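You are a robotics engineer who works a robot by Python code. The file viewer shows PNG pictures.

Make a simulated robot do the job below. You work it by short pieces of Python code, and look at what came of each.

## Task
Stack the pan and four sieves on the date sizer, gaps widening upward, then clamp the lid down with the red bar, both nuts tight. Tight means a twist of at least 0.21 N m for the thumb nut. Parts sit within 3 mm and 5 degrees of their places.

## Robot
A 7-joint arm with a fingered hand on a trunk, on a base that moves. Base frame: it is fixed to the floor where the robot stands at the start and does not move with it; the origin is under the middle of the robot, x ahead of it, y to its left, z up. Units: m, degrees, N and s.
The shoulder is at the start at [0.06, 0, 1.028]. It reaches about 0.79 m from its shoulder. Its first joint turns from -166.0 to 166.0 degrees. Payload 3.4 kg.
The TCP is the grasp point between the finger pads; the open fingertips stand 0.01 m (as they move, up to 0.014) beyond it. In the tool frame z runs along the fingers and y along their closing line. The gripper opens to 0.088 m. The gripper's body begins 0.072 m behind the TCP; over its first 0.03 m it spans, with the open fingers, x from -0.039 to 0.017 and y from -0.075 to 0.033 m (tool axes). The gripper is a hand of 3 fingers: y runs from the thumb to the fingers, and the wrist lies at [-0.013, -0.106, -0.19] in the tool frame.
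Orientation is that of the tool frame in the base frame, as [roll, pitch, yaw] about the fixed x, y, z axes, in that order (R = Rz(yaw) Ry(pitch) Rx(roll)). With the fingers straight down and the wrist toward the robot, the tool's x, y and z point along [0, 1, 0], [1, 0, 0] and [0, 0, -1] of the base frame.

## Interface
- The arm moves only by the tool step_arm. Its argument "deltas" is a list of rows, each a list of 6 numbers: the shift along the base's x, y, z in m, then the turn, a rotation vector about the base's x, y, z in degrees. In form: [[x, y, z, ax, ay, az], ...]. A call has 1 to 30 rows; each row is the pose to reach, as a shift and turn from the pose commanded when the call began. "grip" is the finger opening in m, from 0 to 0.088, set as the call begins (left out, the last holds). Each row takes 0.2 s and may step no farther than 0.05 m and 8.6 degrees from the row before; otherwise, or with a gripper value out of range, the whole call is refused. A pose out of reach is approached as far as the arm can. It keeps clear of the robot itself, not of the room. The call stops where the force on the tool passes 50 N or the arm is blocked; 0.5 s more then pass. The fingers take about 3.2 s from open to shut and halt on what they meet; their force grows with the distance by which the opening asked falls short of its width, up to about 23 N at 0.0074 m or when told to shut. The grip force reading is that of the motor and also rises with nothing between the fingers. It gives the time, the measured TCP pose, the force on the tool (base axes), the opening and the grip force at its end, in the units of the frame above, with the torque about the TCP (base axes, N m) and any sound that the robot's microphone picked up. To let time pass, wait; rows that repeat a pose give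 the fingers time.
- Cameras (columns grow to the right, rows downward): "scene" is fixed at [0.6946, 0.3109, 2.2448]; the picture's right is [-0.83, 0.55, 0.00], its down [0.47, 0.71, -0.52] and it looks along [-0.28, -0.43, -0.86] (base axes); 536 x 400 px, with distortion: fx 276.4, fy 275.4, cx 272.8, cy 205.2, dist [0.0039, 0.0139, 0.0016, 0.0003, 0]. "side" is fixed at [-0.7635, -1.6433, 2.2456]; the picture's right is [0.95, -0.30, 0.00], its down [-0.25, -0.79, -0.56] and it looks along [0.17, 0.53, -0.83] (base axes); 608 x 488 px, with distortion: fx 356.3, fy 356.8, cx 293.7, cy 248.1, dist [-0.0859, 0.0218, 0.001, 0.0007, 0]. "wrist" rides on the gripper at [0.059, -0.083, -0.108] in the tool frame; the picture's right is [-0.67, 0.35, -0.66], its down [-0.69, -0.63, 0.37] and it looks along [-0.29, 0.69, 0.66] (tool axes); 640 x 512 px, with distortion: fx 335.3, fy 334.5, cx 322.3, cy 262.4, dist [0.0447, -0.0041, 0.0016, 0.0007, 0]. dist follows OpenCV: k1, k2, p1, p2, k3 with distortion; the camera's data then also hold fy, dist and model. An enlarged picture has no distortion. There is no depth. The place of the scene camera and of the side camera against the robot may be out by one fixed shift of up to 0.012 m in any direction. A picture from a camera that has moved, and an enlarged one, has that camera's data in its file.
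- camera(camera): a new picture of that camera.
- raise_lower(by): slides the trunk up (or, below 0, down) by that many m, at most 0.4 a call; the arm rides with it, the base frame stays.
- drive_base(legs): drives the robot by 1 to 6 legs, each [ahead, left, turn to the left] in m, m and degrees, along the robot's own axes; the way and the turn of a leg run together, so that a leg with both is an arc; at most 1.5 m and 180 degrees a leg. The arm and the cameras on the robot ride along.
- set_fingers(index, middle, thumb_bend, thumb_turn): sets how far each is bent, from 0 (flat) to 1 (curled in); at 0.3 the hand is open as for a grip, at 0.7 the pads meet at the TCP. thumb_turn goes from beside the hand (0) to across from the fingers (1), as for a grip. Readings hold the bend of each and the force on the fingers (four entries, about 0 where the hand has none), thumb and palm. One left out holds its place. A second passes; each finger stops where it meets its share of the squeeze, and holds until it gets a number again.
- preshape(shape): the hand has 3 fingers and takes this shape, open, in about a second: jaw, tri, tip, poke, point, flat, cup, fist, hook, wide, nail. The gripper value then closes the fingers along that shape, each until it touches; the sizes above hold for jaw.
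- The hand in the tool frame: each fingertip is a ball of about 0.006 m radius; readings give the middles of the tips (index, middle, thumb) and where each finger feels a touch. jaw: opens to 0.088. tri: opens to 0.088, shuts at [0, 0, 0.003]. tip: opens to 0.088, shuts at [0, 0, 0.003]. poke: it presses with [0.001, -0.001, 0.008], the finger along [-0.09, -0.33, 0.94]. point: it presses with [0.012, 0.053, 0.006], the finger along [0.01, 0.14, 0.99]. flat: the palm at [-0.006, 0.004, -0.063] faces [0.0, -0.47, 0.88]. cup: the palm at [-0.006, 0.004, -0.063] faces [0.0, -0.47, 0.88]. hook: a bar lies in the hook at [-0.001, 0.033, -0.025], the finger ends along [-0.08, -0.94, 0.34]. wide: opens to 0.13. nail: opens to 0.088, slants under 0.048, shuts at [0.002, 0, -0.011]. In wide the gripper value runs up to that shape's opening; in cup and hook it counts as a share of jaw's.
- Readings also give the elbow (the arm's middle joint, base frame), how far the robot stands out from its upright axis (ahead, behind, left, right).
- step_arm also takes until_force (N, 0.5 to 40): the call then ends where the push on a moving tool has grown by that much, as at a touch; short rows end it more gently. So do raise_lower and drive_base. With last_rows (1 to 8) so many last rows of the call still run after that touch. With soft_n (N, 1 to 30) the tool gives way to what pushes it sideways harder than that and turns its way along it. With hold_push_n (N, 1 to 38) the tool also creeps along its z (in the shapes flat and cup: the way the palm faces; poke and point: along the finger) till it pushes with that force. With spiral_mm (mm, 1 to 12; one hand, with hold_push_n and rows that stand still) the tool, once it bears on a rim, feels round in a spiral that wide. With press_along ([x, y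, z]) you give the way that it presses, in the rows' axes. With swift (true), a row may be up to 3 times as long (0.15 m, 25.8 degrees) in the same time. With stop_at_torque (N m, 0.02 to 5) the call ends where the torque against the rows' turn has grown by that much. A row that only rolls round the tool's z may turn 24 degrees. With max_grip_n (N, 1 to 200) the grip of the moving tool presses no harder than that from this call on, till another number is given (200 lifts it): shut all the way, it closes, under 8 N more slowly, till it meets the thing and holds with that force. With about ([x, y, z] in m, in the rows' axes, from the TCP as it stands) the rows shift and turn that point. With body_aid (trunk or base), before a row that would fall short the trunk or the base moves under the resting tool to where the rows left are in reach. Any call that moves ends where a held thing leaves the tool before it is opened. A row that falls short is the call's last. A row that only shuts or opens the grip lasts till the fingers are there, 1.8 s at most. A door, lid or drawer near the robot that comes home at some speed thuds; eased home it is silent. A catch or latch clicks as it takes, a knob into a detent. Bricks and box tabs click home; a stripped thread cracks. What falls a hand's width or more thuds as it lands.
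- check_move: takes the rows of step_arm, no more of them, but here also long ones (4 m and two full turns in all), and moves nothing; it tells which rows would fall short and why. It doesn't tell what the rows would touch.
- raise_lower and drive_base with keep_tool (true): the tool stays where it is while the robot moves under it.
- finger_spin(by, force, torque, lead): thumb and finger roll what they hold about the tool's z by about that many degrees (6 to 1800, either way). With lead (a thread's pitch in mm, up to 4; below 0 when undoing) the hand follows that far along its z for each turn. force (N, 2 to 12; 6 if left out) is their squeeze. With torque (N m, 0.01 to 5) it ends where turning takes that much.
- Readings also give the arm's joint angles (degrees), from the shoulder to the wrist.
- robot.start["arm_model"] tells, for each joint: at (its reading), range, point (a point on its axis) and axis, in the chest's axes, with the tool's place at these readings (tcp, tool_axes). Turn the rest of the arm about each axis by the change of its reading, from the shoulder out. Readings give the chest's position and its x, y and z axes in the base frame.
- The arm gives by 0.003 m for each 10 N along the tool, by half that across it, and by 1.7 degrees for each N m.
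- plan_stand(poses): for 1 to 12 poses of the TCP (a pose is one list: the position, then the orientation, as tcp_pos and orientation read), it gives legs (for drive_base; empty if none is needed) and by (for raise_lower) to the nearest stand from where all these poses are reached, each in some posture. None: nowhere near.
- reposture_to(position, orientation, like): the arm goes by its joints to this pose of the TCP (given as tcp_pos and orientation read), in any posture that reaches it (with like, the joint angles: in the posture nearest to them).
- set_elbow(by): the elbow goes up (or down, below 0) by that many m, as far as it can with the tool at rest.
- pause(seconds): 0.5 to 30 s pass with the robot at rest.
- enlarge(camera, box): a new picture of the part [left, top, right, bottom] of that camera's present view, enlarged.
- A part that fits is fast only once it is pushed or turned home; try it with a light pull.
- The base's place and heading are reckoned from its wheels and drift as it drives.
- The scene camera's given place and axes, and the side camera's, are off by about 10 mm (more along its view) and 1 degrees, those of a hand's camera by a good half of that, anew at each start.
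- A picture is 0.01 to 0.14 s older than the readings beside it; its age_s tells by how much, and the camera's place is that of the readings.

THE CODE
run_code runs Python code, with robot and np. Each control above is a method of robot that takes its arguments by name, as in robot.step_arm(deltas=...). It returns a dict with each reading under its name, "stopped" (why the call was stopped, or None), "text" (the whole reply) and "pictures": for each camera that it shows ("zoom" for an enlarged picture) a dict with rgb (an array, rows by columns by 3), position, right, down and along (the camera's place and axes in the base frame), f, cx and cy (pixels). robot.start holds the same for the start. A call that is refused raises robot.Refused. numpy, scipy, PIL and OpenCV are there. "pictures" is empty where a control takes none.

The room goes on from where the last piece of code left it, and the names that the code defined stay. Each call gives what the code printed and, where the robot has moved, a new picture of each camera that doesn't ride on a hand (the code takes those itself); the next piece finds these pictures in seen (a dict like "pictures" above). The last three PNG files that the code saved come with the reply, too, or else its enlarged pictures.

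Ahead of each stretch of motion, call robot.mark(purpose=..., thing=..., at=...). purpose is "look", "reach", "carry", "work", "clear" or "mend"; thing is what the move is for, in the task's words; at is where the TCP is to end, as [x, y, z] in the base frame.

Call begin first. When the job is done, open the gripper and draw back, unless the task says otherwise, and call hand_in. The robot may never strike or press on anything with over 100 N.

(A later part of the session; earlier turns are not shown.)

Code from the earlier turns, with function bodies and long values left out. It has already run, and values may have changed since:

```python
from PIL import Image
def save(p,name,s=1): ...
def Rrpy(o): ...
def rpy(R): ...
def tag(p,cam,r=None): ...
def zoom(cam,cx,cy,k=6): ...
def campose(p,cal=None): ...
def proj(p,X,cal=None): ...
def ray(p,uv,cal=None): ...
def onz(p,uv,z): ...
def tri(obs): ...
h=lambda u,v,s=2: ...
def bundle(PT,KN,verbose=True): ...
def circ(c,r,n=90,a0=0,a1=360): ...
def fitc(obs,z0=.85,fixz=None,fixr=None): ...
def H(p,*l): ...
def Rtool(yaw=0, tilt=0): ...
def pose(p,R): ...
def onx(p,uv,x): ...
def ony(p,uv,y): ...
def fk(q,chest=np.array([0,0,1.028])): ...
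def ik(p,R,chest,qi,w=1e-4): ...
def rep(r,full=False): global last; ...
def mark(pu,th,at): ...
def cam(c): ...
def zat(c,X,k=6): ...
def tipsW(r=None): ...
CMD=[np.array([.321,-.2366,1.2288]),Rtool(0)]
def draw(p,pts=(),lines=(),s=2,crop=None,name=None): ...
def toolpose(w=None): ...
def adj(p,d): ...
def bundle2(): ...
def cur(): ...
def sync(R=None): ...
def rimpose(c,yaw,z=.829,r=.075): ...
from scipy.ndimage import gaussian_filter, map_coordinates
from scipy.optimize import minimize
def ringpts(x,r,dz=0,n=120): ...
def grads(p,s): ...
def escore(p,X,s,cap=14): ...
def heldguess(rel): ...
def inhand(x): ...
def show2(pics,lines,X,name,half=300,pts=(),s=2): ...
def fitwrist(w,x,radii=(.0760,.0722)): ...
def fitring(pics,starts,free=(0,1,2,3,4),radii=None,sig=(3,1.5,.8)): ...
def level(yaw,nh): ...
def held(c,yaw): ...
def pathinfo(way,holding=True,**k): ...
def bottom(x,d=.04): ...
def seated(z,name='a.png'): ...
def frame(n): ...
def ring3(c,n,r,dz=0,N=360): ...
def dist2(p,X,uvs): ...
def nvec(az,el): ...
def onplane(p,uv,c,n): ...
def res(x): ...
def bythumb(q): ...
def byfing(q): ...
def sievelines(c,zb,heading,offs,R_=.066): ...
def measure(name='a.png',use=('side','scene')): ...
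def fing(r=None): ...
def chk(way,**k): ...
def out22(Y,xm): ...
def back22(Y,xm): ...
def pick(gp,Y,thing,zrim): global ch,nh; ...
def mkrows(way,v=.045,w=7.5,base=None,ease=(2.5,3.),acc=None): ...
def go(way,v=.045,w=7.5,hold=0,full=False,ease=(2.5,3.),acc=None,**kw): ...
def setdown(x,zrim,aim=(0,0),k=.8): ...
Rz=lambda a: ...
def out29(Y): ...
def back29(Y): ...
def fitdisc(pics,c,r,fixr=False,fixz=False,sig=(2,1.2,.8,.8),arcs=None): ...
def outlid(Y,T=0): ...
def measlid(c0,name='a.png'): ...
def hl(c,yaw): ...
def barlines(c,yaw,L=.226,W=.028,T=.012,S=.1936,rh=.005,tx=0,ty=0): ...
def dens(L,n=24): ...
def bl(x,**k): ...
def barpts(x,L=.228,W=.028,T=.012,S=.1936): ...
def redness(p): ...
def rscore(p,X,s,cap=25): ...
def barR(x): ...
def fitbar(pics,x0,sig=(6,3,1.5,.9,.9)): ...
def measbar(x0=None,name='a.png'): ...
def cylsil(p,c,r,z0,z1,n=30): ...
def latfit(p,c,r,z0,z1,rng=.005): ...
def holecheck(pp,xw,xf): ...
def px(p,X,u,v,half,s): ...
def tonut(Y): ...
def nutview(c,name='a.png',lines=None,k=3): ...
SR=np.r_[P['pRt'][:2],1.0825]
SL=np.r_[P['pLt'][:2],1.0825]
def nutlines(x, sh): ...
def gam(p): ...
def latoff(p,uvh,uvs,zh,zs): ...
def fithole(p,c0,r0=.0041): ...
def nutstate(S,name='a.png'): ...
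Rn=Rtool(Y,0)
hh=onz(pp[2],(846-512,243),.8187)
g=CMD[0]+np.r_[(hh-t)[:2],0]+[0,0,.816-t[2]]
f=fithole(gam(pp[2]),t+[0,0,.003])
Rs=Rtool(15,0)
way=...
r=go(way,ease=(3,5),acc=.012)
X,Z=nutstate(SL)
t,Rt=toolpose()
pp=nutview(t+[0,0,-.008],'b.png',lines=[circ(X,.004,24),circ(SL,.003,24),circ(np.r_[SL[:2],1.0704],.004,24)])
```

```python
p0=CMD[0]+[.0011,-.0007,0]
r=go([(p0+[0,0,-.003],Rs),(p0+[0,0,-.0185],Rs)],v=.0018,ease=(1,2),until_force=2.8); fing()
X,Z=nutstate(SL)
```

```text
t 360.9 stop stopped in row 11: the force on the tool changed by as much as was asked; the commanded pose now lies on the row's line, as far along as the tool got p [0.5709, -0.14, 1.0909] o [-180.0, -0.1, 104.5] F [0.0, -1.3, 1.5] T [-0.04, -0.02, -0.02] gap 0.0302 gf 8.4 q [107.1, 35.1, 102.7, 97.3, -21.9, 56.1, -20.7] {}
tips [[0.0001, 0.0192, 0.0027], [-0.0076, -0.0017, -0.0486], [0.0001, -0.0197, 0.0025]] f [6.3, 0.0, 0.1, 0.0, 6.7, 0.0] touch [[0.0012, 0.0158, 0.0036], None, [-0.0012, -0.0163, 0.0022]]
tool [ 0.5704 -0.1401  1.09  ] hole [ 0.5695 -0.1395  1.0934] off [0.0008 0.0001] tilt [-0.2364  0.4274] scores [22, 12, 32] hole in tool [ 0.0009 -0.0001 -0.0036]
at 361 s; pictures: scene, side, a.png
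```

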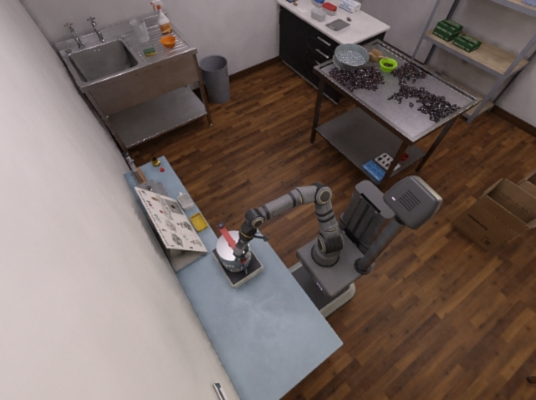

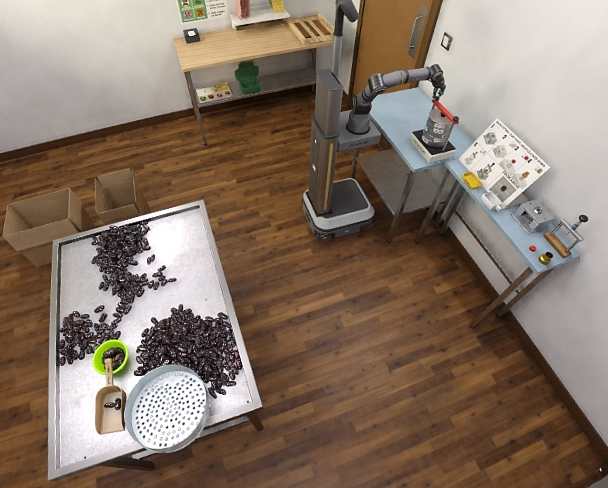

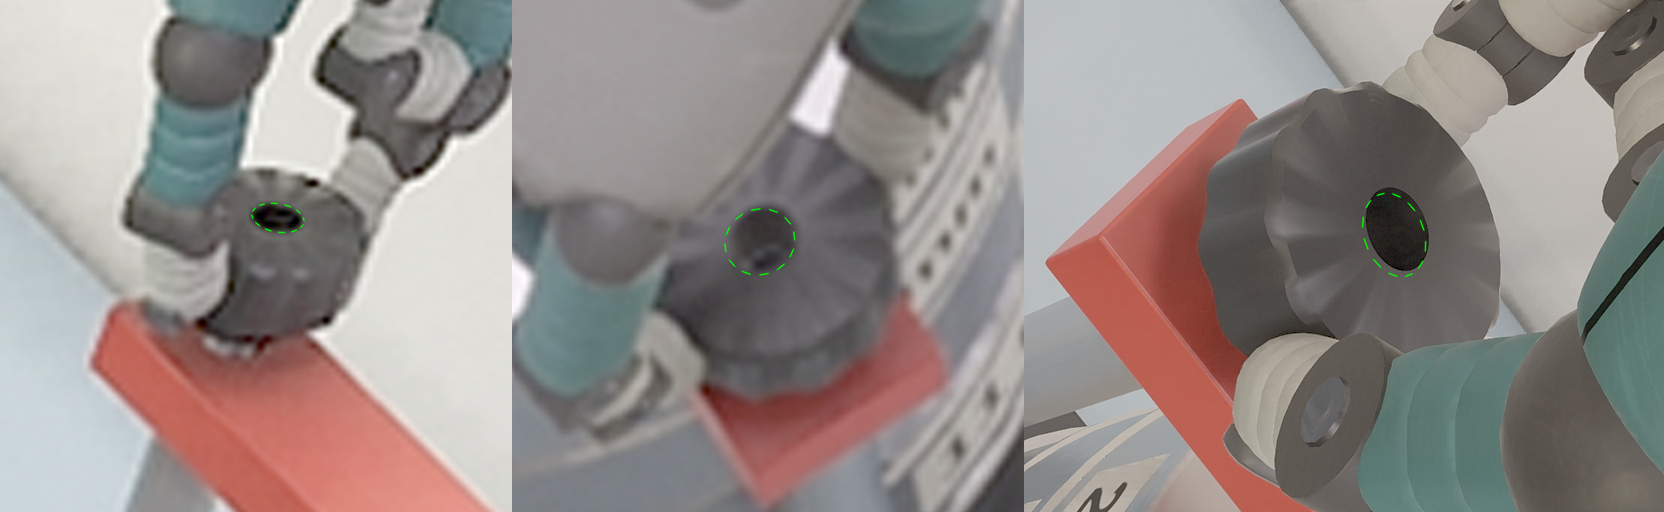

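```python
mark('work','thumb nut',[*SL[:2],1.087])
r=rep(robot.finger_spin(by=1000,force=6,torque=.07,lead=1.25),full=True)
X,Z=nutstate(SL)
```

```text
t: 416.3
tcp_pos: [0.5703, -0.1408, 1.0874]
orientation: [-180.0, -0.1, 104.5]
ft_force: [-1.0, 0.2, 0.4]
torque: [0.04, 0.01, -0.04]
finger_gap: 0.0336
gripper_force: 0.1
shape: tip
bend: [0.55, 0.96, 0.57, 1.0]
finger forces: [0.0, 0.0, 0.1, 0.0, 0.0, 0.0]
fingertips: [[0.0079, 0.022, 0.003], [-0.0066, -0.0017, -0.0429], [-0.0078, -0.0225, 0.0019]]
joint angles: [107.4, 35.2, 102.7, 98.0, -21.9, 55.5, -20.7]
elbow: [0.1607, -0.1481, 1.2464]
trunk travel left (down, up): [-0.501, 0.089]
robot x, y, heading: [0.1141, 0.0027, -0.1]
stands out: [0.498, 0.249, 0.238, 0.238]
chest position: [0.1113, -0.0002, 1.028]
chest axes: [[1.0, 0.0023, 0.0005], [-0.0023, 1.0, -0.0001], [-0.0005, 0.0001, 1.0]]
fingers rolled: 999.0
strokes: 28
tool [ 0.57   -0.1407  1.0878] hole [ 0.5701 -0.1409  1.0893] off [ 0.0014 -0.0012] tilt [0.0202 0.4484] scores [16, -7, 23] hole in tool [-0.0002  0.001  -0.0013]
at 416 s; pictures: scene, side, a.png
```

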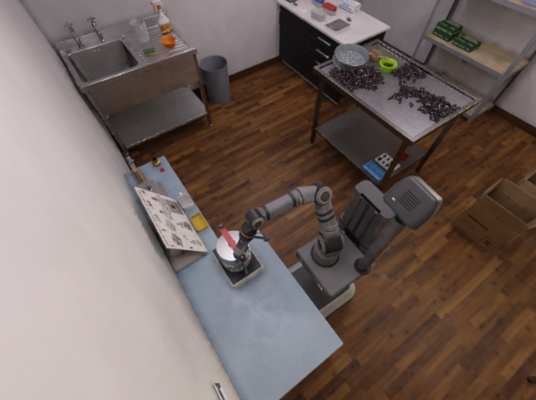

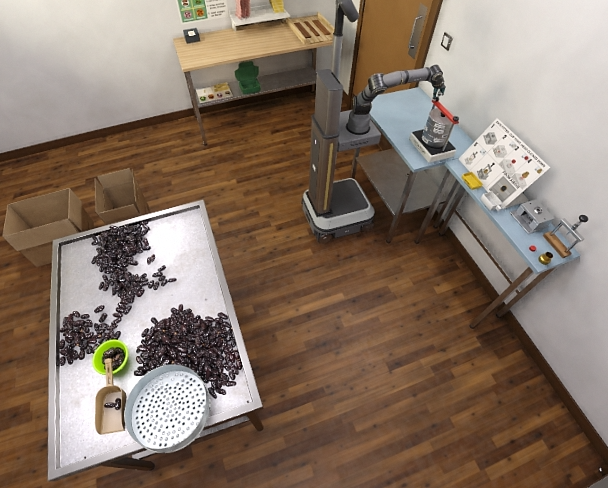

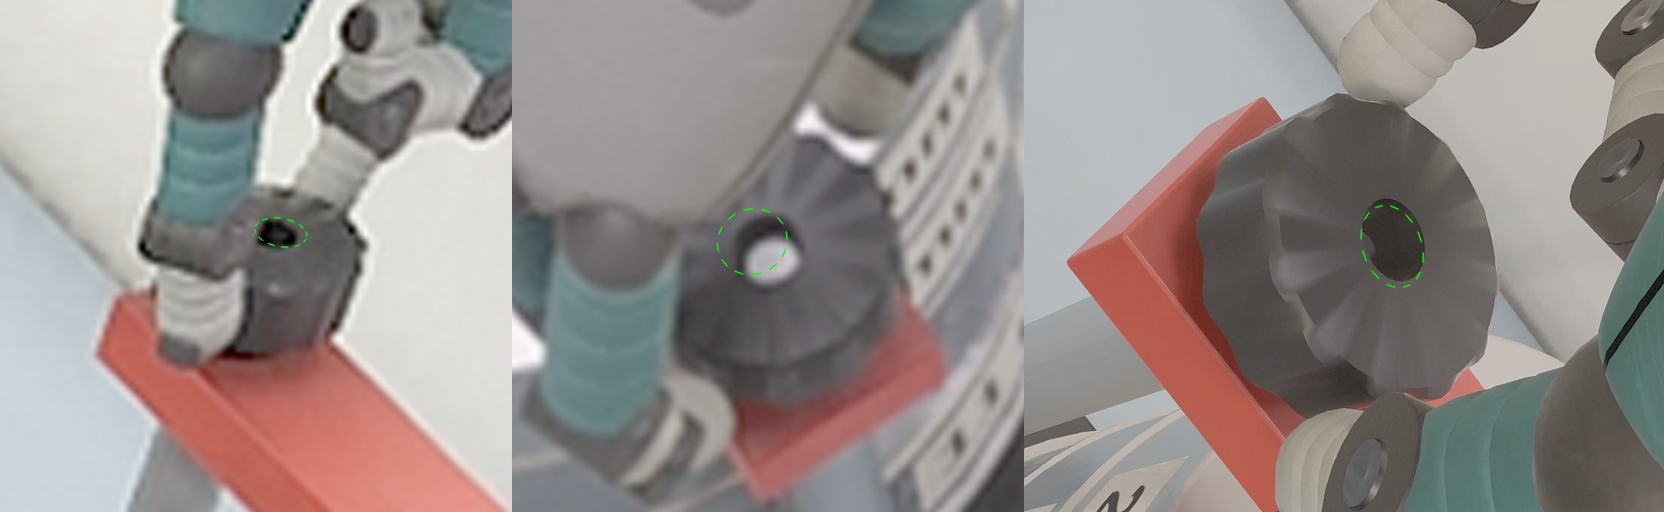

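```python
r=rep(robot.finger_spin(by=220,force=6,torque=.06,lead=1.25),full=True)
Zold=Z; X,Z=nutstate(SL)
```

```text
t: 425.5
tcp_pos: [0.5701, -0.1405, 1.0855]
orientation: [-180.0, -0.1, 104.6]
ft_force: [-0.3, -0.2, 1.2]
mean force: [-1.04, -0.4, 0.12]
torque: [0.02, 0.01, 0.0]
finger_gap: 0.0339
gripper_force: 0.1
shape: tip
bend: [0.52, 0.95, 0.55, 1.0]
finger forces: [0.0, 0.0, 0.0, 0.0, 0.1, 0.0]
fingertips: [[-0.0013, 0.0247, 0.0042], [-0.0066, -0.0033, -0.0426], [0.001, -0.0228, 0.0031]]
joint angles: [107.3, 35.3, 102.6, 98.2, -22.0, 55.3, -20.7]
elbow: [0.1607, -0.1481, 1.2464]
trunk travel left (down, up): [-0.501, 0.089]
robot x, y, heading: [0.114, 0.0027, -0.1]
stands out: [0.499, 0.249, 0.238, 0.238]
chest position: [0.1113, -0.0002, 1.028]
chest axes: [[1.0, 0.0023, 0.0005], [-0.0023, 1.0, -0.0001], [-0.0005, 0.0001, 1.0]]
fingers rolled: 110.0
strokes: 3
stopped: the twist at the wrist rose to the torque asked for
tool [ 0.5708 -0.1406  1.0857] hole [ 0.57   -0.1393  1.0886] off [0.0014 0.0004] tilt [0.013  0.2704] scores [23, -7, 18] hole in tool [ 0.0004  0.0002 -0.0029]
at 426 s; pictures: scene, side, a.png
```

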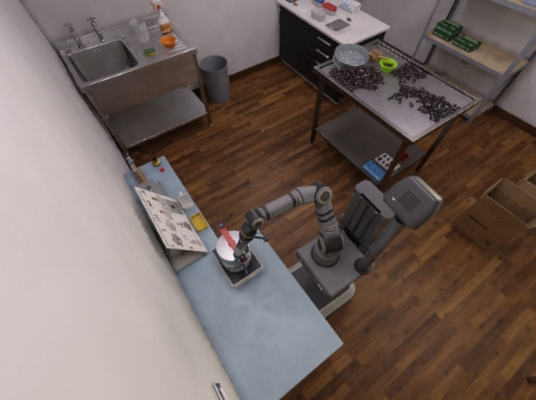

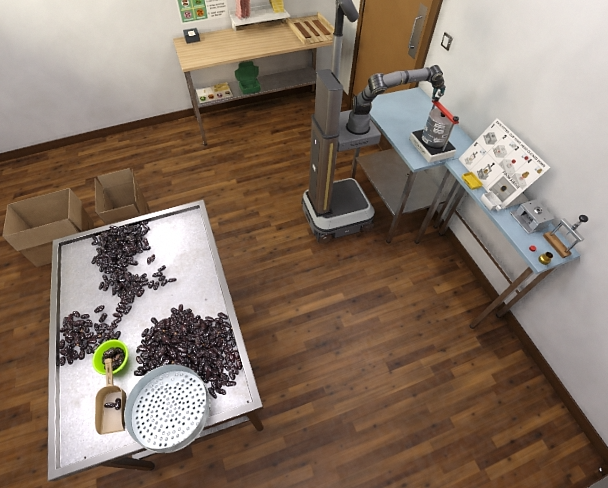

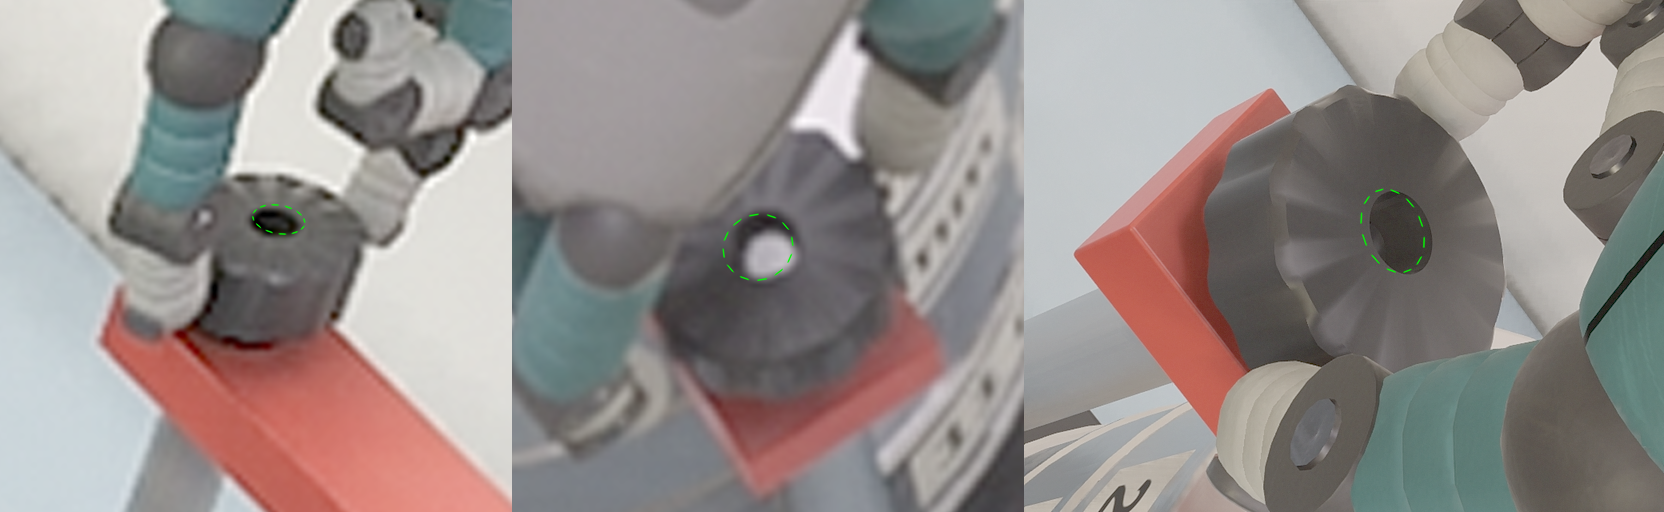

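```python
AL=np.array([.5702,-.1402,1.0858]); sync(Rs); Y=25; Rg=Rtool(Y,0); g=AL+Rg@[.001,0,0]
mark('reach','thumb nut',g)
r=go([(CMD[0]+[0,0,.012],Rs),(g+[0,0,.022],Rg)],v=.012,w=5,ease=(1.5,1.5),grip=.045)
r=rep(robot.preshape(shape='jaw')); fing()
r=go([(g,Rg)],v=.005,ease=(1.5,2.5),grip=.044); fing()
X,Z=nutstate(SL)
print(chk([(AL,Rtool(y,0)) for y in(0,-30,-60,-90)]))
```

```text
t 426.8 stop None p [0.5675, -0.1386, 1.1092] o [179.8, 0.0, 114.5] F [-0.8, 0.1, 0.8] T [0.0, -0.02, 0.02] gap 0.0436 gf 0.0 q [101.8, 39.4, 102.1, 90.6, -21.4, 64.1, -29.5] {}
t 427.7 stop None p [0.5675, -0.1384, 1.1091] o [179.9, 0.0, 114.5] F [0.3, -0.1, -0.1] T [0.0, 0.0, 0.0] gap 0.0836 gf 0.0 q [101.8, 39.4, 102.0, 90.6, -21.4, 64.1, -29.5] {}
tips [[0.0051, 0.0462, 0.0028], [-0.0085, 0.0428, 0.0038], [0.0003, -0.0487, 0.0019]] f [0.0, 0.1, 0.0, 0.0, 0.0, 0.0] touch None
t 429.3 stop None p [0.5684, -0.1386, 1.0868] o [179.9, 0.0, 114.5] F [0.9, 0.7, 0.0] T [-0.02, 0.02, 0.04] gap 0.0442 gf 0.1 q [102.7, 40.3, 101.2, 94.6, -22.1, 60.5, -29.7] {}
tips [[0.0047, 0.0278, 0.0027], [-0.0089, 0.0275, 0.003], [-0.0005, -0.0277, 0.0036]] f [0.1, 0.0, 0.1, 0.0, 0.0, 0.1] touch None
tool [ 0.5693 -0.1396  1.0865] hole [ 0.5696 -0.14    1.0889] off [ 0.0009 -0.0004] tilt [-0.2562  0.0773] scores [19, -6, 24] hole in tool [-0.001   0.0006 -0.0021]
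18 rows: every row is in reach
True
at 429 s; pictures: scene, side, a.png
```

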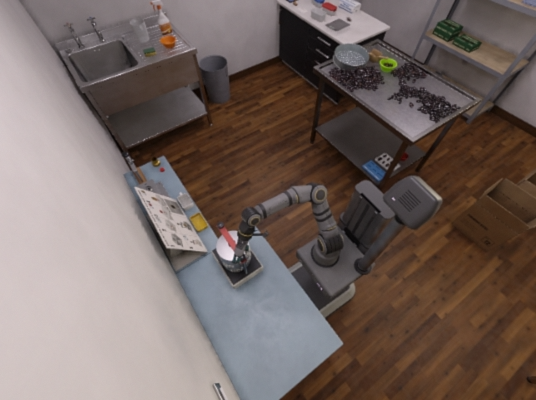

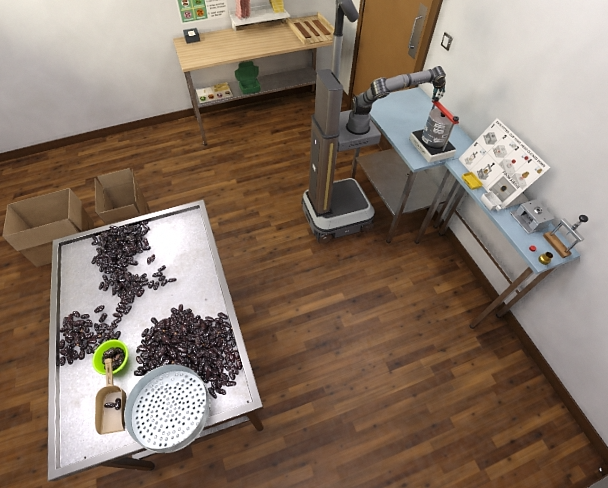

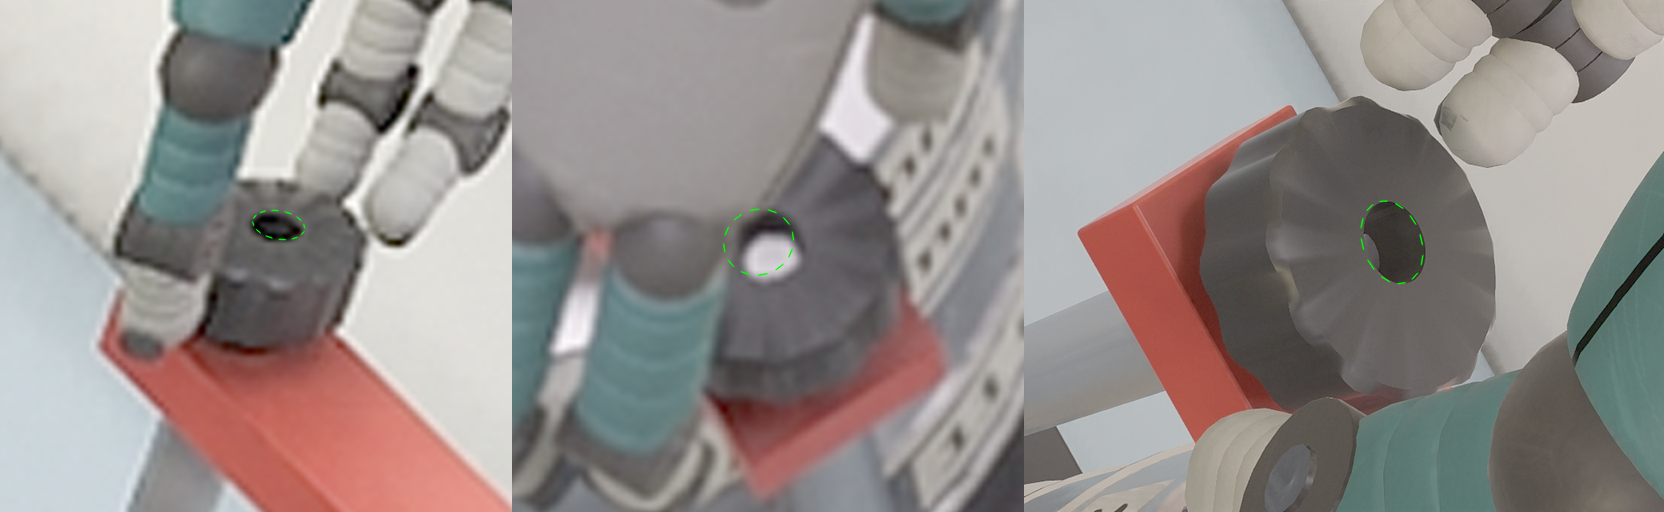

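```python
mark('work','thumb nut',g); Z0=Z
r=go([(CMD[0]+[0,0,-.0006],Rg)],grip=.012,max_grip_n=200,hold=2); fing()
def twist(deg,step,T,hold=0):
    t,Rt=toolpose(); n=int(np.ceil(deg/step)); rows=[[0,0,-.00125*a/360,0,0,-a] for a in np.linspace(0,deg,n+1)[1:]]; rows+=rows[-1:]*hold
    r=rep(robot.step_arm(deltas=rows,about=(Rt@[-.001,0,0]).tolist(),stop_at_torque=T)); fing(); print(r.get('mean force')); sync(); return r
if r['finger forces'][4]>12:
    r=twist(36,2,.27)
X,Z=nutstate(SL)
```

```text
t 430.7 stop None p [0.5694, -0.139, 1.087] o [179.9, 0.0, 114.5] F [-0.3, 0.7, 1.1] T [0.01, -0.06, 0.03] gap 0.0232 gf 16.1 q [102.8, 40.4, 101.2, 94.8, -22.1, 60.4, -29.8] {}
tips [[0.0056, 0.0183, 0.0039], [-0.0103, 0.0186, 0.0024], [0.0006, -0.0187, 0.0015]] f [9.9, 5.4, 0.0, 0.1, 14.8, 0.0] touch [[0.0049, 0.0149, 0.0028], [-0.0079, 0.0152, 0.0033], [-0.0006, -0.0135, 0.0018]]
t 435.2 stop stopped in row 12: the torque grew by the amount asked; the commanded pose is now the measured one p [0.5681, -0.1377, 1.0867] o [179.8, 0.0, 94.0] F [0.5, 1.7, 1.7] T [0.09, -0.02, 0.24] gap 0.0216 gf 22.5 q [114.4, 28.8, 106.5, 102.1, -21.1, 50.4, -10.6] {}
tips [[0.0059, 0.016, 0.0029], [-0.0103, 0.0178, 0.0032], [-0.0007, -0.0182, 0.0015]] f [16.2, 7.4, 0.0, 0.0, 21.8, 0.0] touch [[0.0042, 0.0151, 0.0032], [-0.0082, 0.0148, 0.0023], [-0.0007, -0.0147, 0.0014]]
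None
tool [ 0.5694 -0.1393  1.0863] hole [ 0.5693 -0.1406  1.0896] off [ 0.0006 -0.0009] tilt [-0.1969  0.0708] scores [20, -7, 27] hole in tool [-0.0018  0.0009 -0.003 ]
at 435 s; pictures: scene, side, a.png
```

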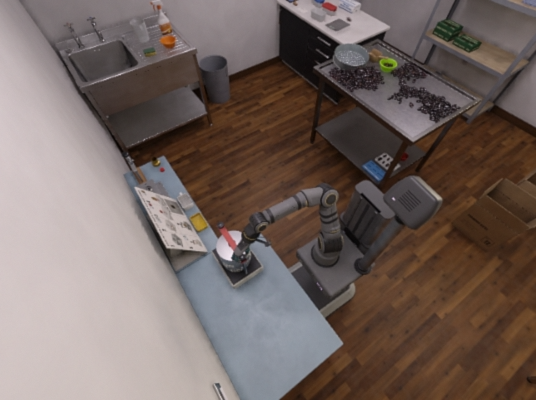

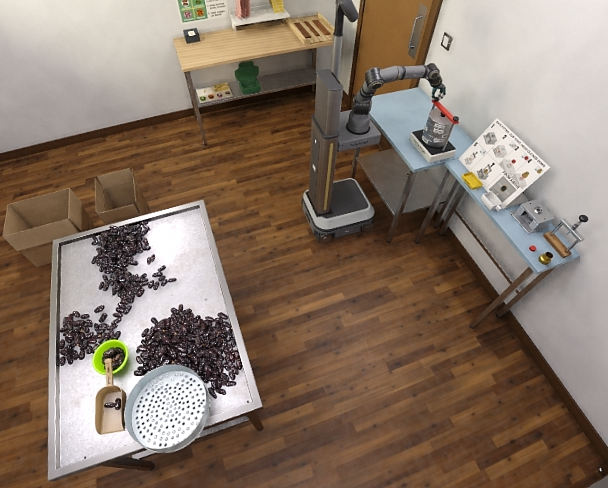

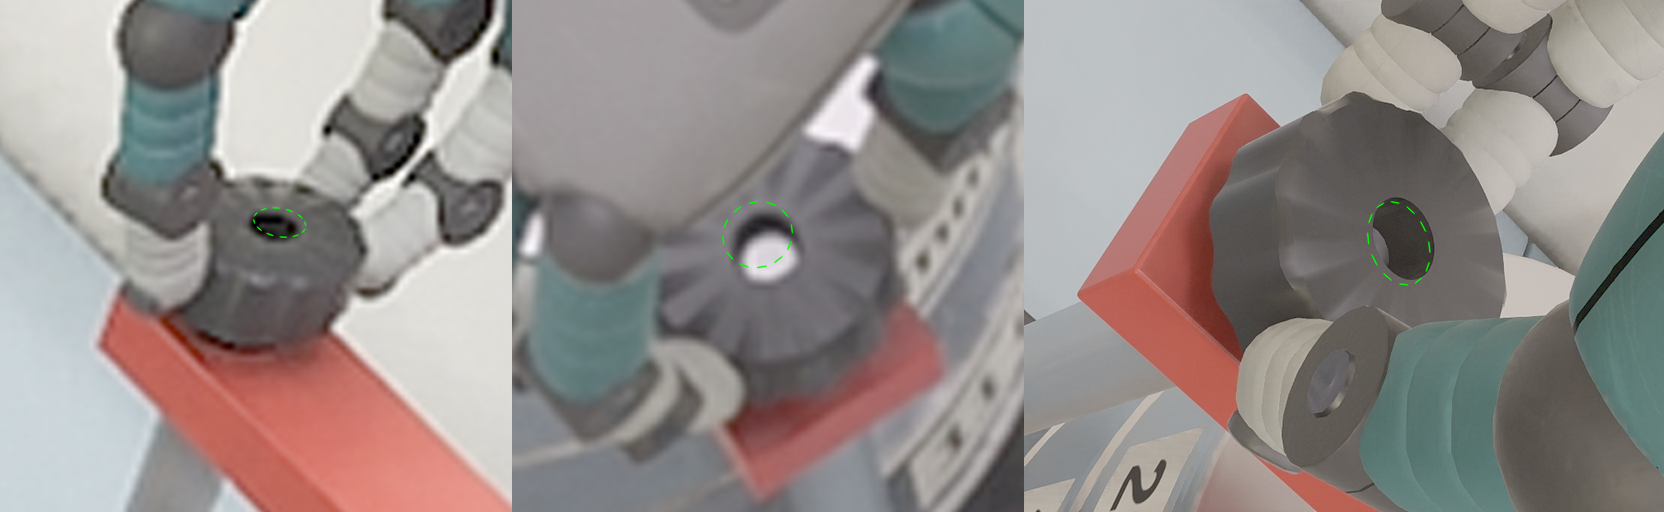

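```python
r=twist(6,1.5,.13,hold=2)
```

```text
t 436.8 stop None p [0.5683, -0.1372, 1.0868] o [-180.0, -0.3, 88.4] F [1.3, 1.0, 0.7] T [0.01, -0.05, 0.34] gap 0.0216 gf 22.8 q [117.8, 25.5, 108.7, 103.3, -20.9, 48.9, -4.9] {}
tips [[0.0059, 0.016, 0.0029], [-0.0103, 0.0178, 0.0032], [-0.0005, -0.0179, 0.0018]] f [17.3, 7.9, 0.0, 0.0, 21.9, 0.0] touch [[0.0033, 0.0144, 0.003], [-0.0079, 0.0156, 0.0026], [-0.0001, -0.0154, 0.0014]]
[1.07, 0.62, 0.59]
at 437 s; pictures: scene, side
```

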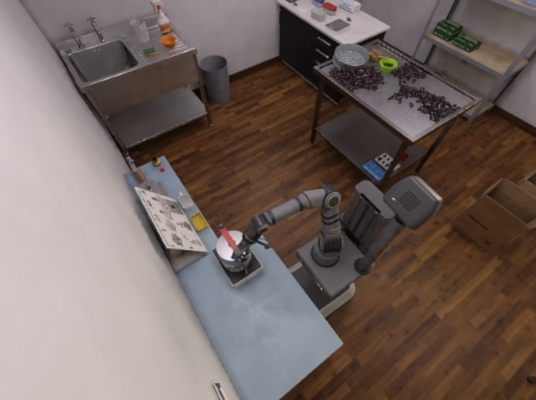

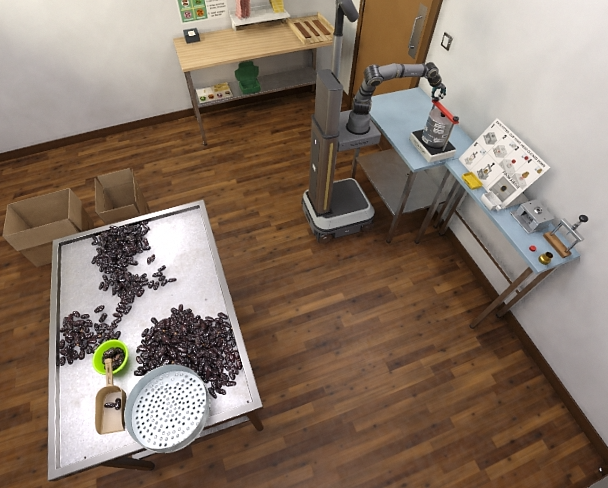

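```python
mark('clear','thumb nut',CMD[0]+[0,0,.025])
r=go([(CMD[0],CMD[1])],grip=.046); fing()
p1=sync(); AR=np.array([.5765,-.3338,1.0858]); Rg=Rtool(-2,0); g=AR+Rg@[.001,0,0]
way=[(p1+[0,0,.02],Rg),([.572,-.237,1.128],Rg),(g+[0,.002,.026],Rg),(g+[0,0,.014],Rg),(g,Rg)]
assert chk(way) and max(r['finger forces'])<.5
mark('reach','thumb nut',g)
r=go(way,v=.035,ease=(3,6),acc=.006); fing()
X,Z=nutstate(SR)
```

```text
t 438.2 stop None p [0.5688, -0.1378, 1.0858] o [180.0, -0.3, 87.8] F [-0.6, 0.6, -0.1] T [0.02, -0.02, 0.01] gap 0.0456 gf 0.0 q [118.4, 25.2, 109.1, 103.6, -21.0, 48.8, -4.3] {}
tips [[0.0049, 0.0291, 0.0036], [-0.0099, 0.0294, 0.0036], [0.0004, -0.0297, 0.0032]] f [0.0, 0.0, 0.0, 0.0, 0.1, 0.0] touch None
8 rows: every row is in reach
t 442.2 stop None p [0.5748, -0.3309, 1.0848] o [180.0, 0.3, 87.9] F [-0.8, -0.4, 0.4] T [-0.01, 0.04, -0.04] gap 0.0456 gf 0.0 q [90.9, 43.9, 76.9, 67.7, -27.8, 63.3, -26.1] {}
tips [[0.0049, 0.0291, 0.0036], [-0.0099, 0.0294, 0.0036], [0.0004, -0.0297, 0.0032]] f [0.0, 0.0, 0.0, 0.0, 0.0, 0.1] touch None
tool [ 0.5757 -0.3319  1.0843] hole [ 0.5763 -0.3339  1.0886] off [ 0.0004 -0.0008] tilt [-0.1831  0.2695] scores [24, 0, 30] hole in tool [-0.0016  0.0012 -0.0041]
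at 442 s; pictures: scene, side, a.png
```

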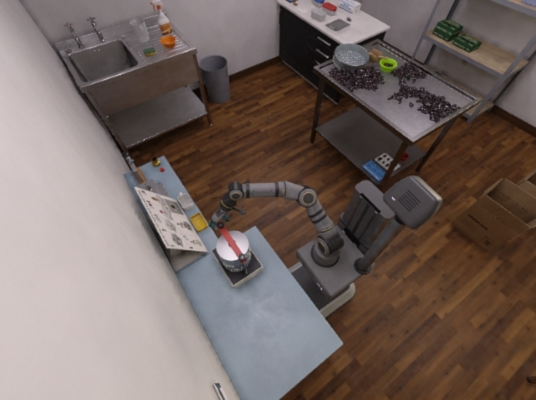

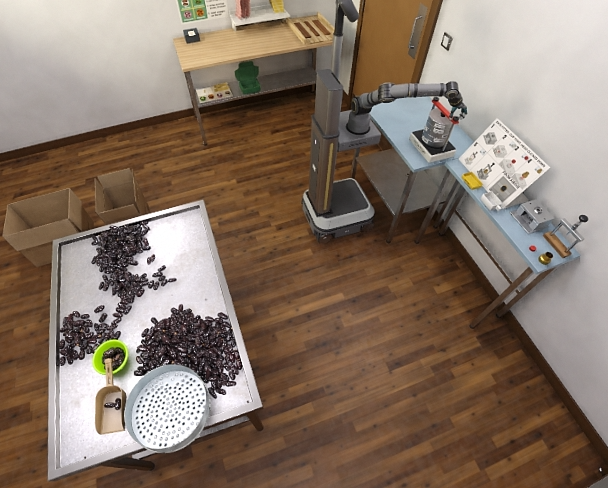

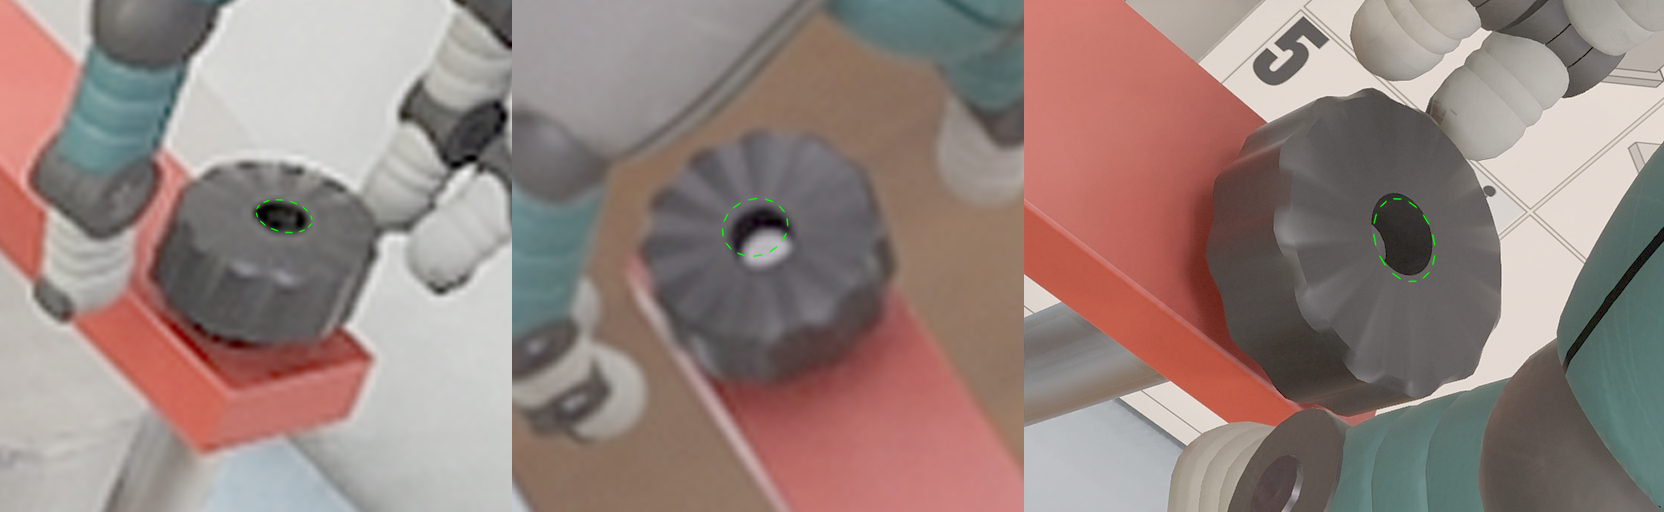

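```python
mark('work','thumb nut',g); Z0=Z
r=go([(CMD[0]+[.0007,-.0003,.0008],Rg)],grip=.012,max_grip_n=200,hold=3); fing()
if r['finger forces'][4]>12:
    r=twist(30,1,.28)
X,Z=nutstate(SR)
```

```text
t 443.5 stop None p [0.5766, -0.3307, 1.0854] o [180.0, 0.3, 87.9] F [0.8, 2.7, 0.9] T [0.03, 0.02, 0.01] gap 0.023 gf 21.3 q [90.4, 44.1, 76.7, 67.2, -27.8, 63.5, -26.2] {}
tips [[0.0054, 0.0186, 0.0029], [-0.0096, 0.0177, 0.0031], [0.0, -0.0192, 0.0014]] f [10.5, 6.2, 0.0, 0.0, 14.9, 0.1] touch [[0.0033, 0.0151, 0.0026], [-0.0084, 0.0154, 0.0026], [0.0002, -0.0141, 0.0014]]
t 449.7 stop stopped in row 21: the torque grew by the amount asked; the commanded pose is now the measured one p [0.5758, -0.3316, 1.0852] o [179.8, 0.4, 70.1] F [1.8, 1.4, -0.1] T [0.03, 0.0, 0.26] gap 0.022 gf 23.4 q [92.1, 35.2, 72.4, 75.3, -30.3, 55.1, -5.7] {}
tips [[0.0057, 0.0176, 0.0026], [-0.0088, 0.0186, 0.0033], [0.0004, -0.0184, 0.0016]] f [16.8, 8.2, 0.1, 0.1, 20.7, 0.0] touch [[0.0051, 0.014, 0.0028], [-0.0069, 0.0149, 0.003], [0.0013, -0.0154, 0.0023]]
None
tool [ 0.5774 -0.3317  1.0849] hole [ 0.5766 -0.334   1.0885] off [ 0.0007 -0.0008] tilt [-0.163   0.1007] scores [23, -1, 29] hole in tool [-0.0021  0.0006 -0.0033]
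at 450 s; pictures: scene, side, a.png
```

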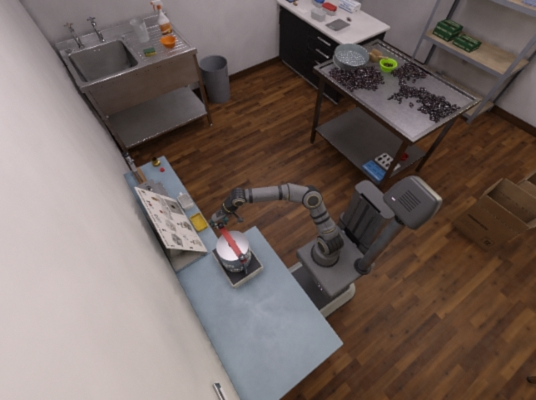

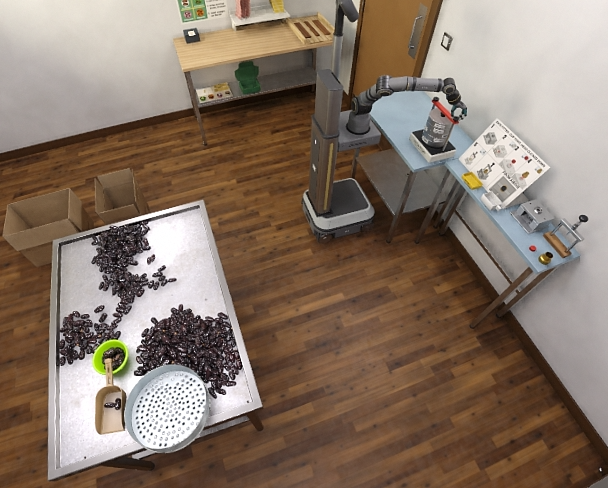

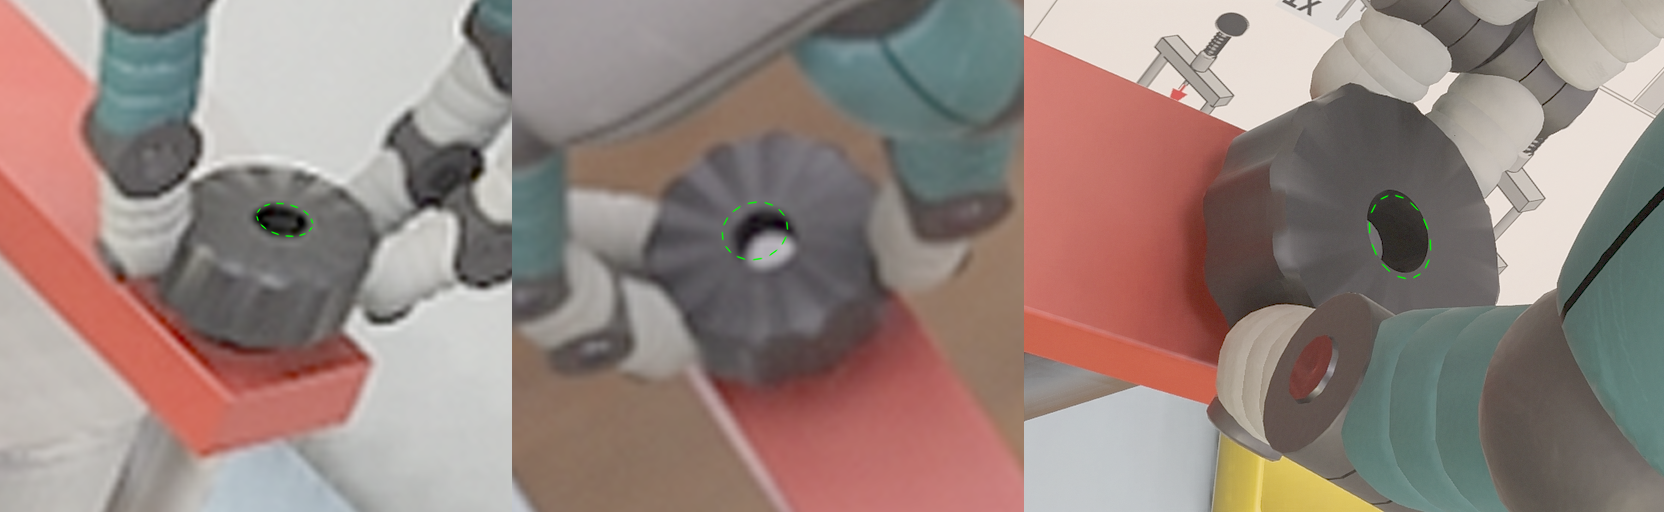

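```python
r=twist(4.5,1.5,.12,hold=2)
```

```text
t 451.6 stop None p [0.5834, -0.3284, 1.0848] o [179.4, 0.2, 65.7] F [16.3, 4.4, -0.7] T [-0.01, -0.01, -0.04] gap 0.014 gf 8.2 q [91.0, 32.9, 70.4, 76.6, -30.8, 53.4, 0.0] {}
tips [[0.0046, 0.0106, 0.0025], [-0.0093, 0.0149, 0.0036], [0.0117, 0.0021, -0.0047]] f [5.1, 5.6, 0.0, 0.0, 12.4, 0.1] touch [[0.0043, 0.0066, 0.0014], [-0.0086, 0.012, 0.0038], [0.0079, -0.0019, -0.0013]]
[14.46, 3.32, -0.12]
at 452 s; pictures: scene, side
```

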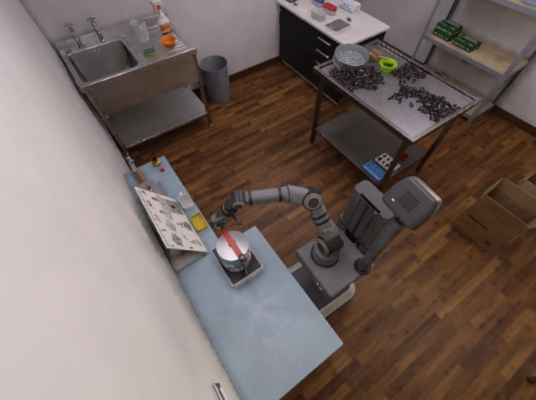

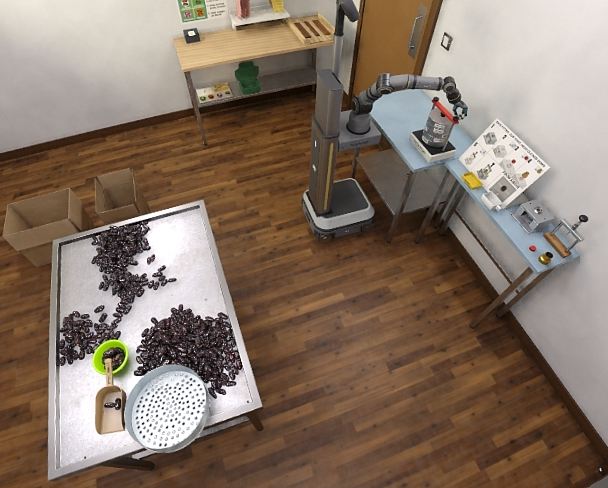

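```python
Z1=Z; X,Z2=nutstate(SR,'b.png')
mark('clear','thumb nut',AR+[0,0,.03])
r=go([(CMD[0],CMD[1])],grip=.05); fing()
X,Z=nutstate(SR)
```

```text
tool [ 0.5841 -0.3286  1.0858] hole [ 0.5733 -0.3323  1.0883] off [-0.0025  0.0009] tilt [-19.2194  38.7024] scores [13, -3, -3] hole in tool [-0.0083 -0.007  -0.0038]
t 453.4 stop None p [0.5799, -0.3282, 1.0867] o [179.4, 0.2, 65.7] F [0.1, -0.6, 0.4] T [-0.01, 0.01, -0.02] gap 0.0513 gf 0.1 q [90.9, 32.8, 70.3, 76.6, -30.8, 53.4, 0.0] {}
tips [[0.0049, 0.0304, 0.0031], [-0.009, 0.0306, 0.0027], [0.0003, -0.0336, 0.0019]] f [0.1, 0.0, 0.0, 0.0, 0.0, 0.0] touch None
tool [ 0.5806 -0.3291  1.0858] hole [ 0.5763 -0.3336  1.0885] off [ 0.0005 -0.0005] tilt [0.0914 0.2657] scores [23, 4, 31] hole in tool [-0.0054 -0.0013 -0.0025]
at 453 s; pictures: scene, side, b.png, a.png
```

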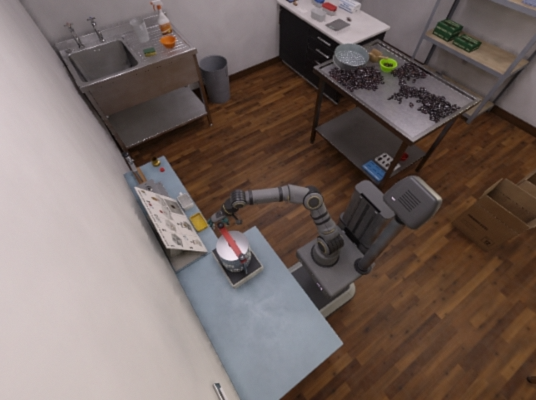

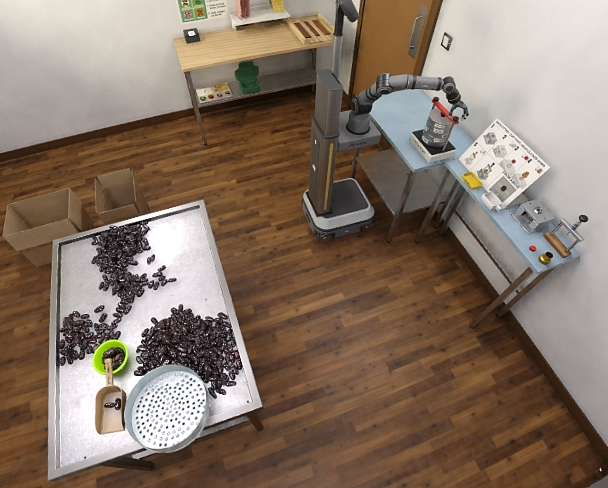

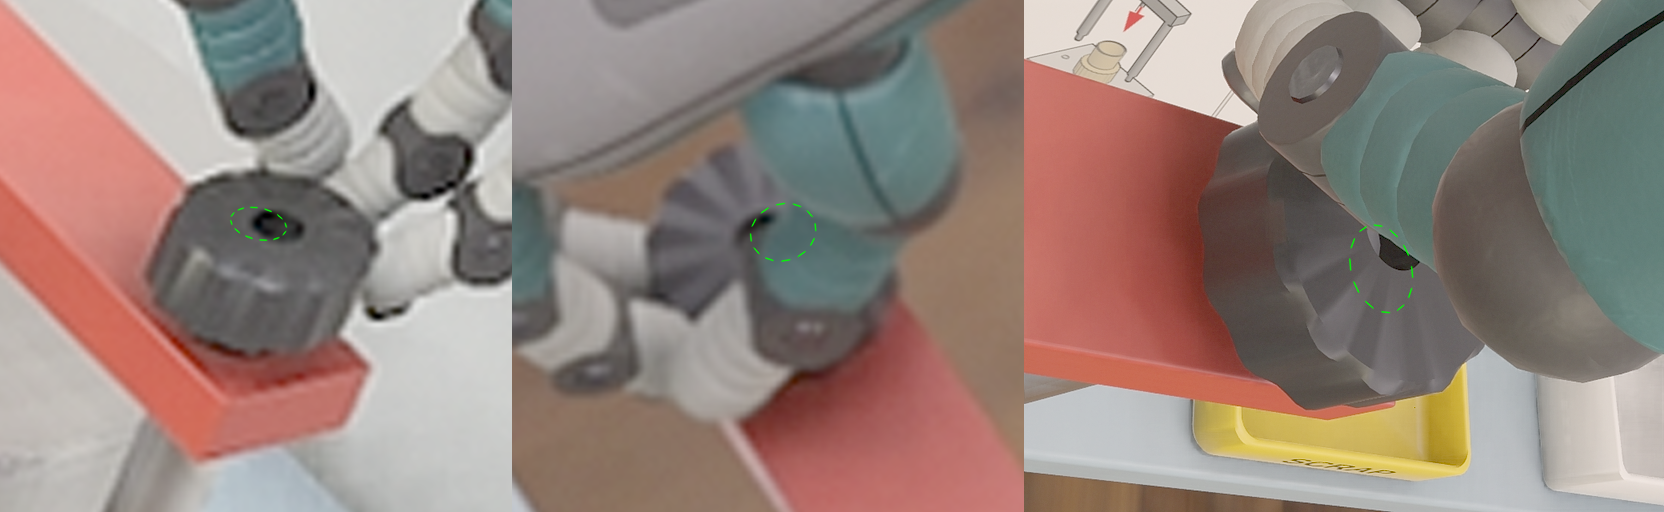

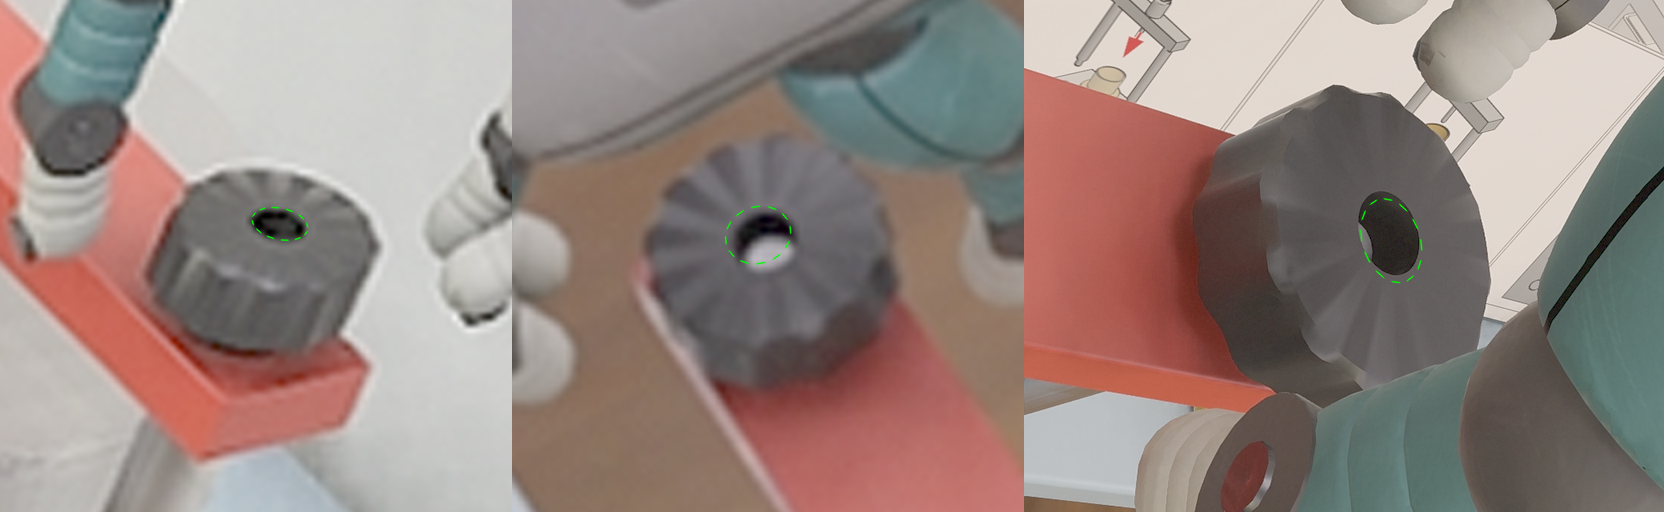

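```python
def polar(p,c,rs,n=720):
    th=np.linspace(0,2*np.pi,n,endpoint=False); g=p['rgb'].astype(float).mean(2); out=[]
    for r_ in rs:
        u=proj(p,np.c_[c[0]+r_*np.cos(th),c[1]+r_*np.sin(th),np.full(n,c[2])]); out.append(map_coordinates(g,[u[:,1],u[:,0]],order=1))
    return np.array(out)
def phasefit(p,c0,show=None):
    c=fithole(p,c0)[0]; c=onz(p,proj(p,c)[0],1.0888); Cc,_=campose(p); az=np.degrees(np.arctan2(*(Cc-c)[1::-1]))
    def line(v):
        th=np.radians(np.linspace(az-62,az+18,120)); rr=v[1]*1e-3+v[2]*1e-3*np.cos(12*(th-np.radians(v[0])))
        return np.c_[c[0]+rr*np.cos(th),c[1]+rr*np.sin(th),np.full(120,c[2]-v[3]*1e-3)]
    res=[]
    for ph in range(0,30,5):
        v=np.array([ph,16,.5,13.5])
        for s in(4,2,1):
            m_=minimize(lambda y:-escore(p,line(y),s,30),v,method='Nelder-Mead',options=dict(initial_simplex=v+np.vstack([np.zeros(4),np.diag([2,.3,.1,.3])]),xatol=.005,fatol=1e-6)); v=m_.x
        if v[2]<0: v[2]*=-1; v[0]+=15
        v[0]%=30; res.append((m_.fun,v))
    f,v=min(res,key=lambda a:a[0]); return v,round(-f,3),draw(p,[],[line(v)],s=1)
ims=[]
for nm,q in (('before',Z0),('0.26',Z1),('now',Z)):
    v,f,im=phasefit(q[2],np.array([.5766,-.3336,1.0888])); print(nm,v,f); ims.append(im)
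    pl=polar(q[1],np.r_[SR[:2],1.0888],np.arange(.008,.0131,.001)).mean(0); F=(pl*np.exp(-12j*np.linspace(0,2*np.pi,720,endpoint=False))).mean(); print('  scene phase',round((-np.degrees(np.angle(F))/12)%30,2),round(abs(F),2))
Image.fromarray(np.hstack(ims)).save('a.png')
```

```text
before [25.4905 12.4383  0.5627 20.5924] 0.129
  scene phase 23.81 1.89
0.26 [25.1226 12.1797  0.5048 20.3031] 0.091
  scene phase 14.59 1.87
now [27.4536 15.1142  0.4029 16.4807] 0.089
  scene phase 13.11 1.93
at 453 s; pictures: a.png
```

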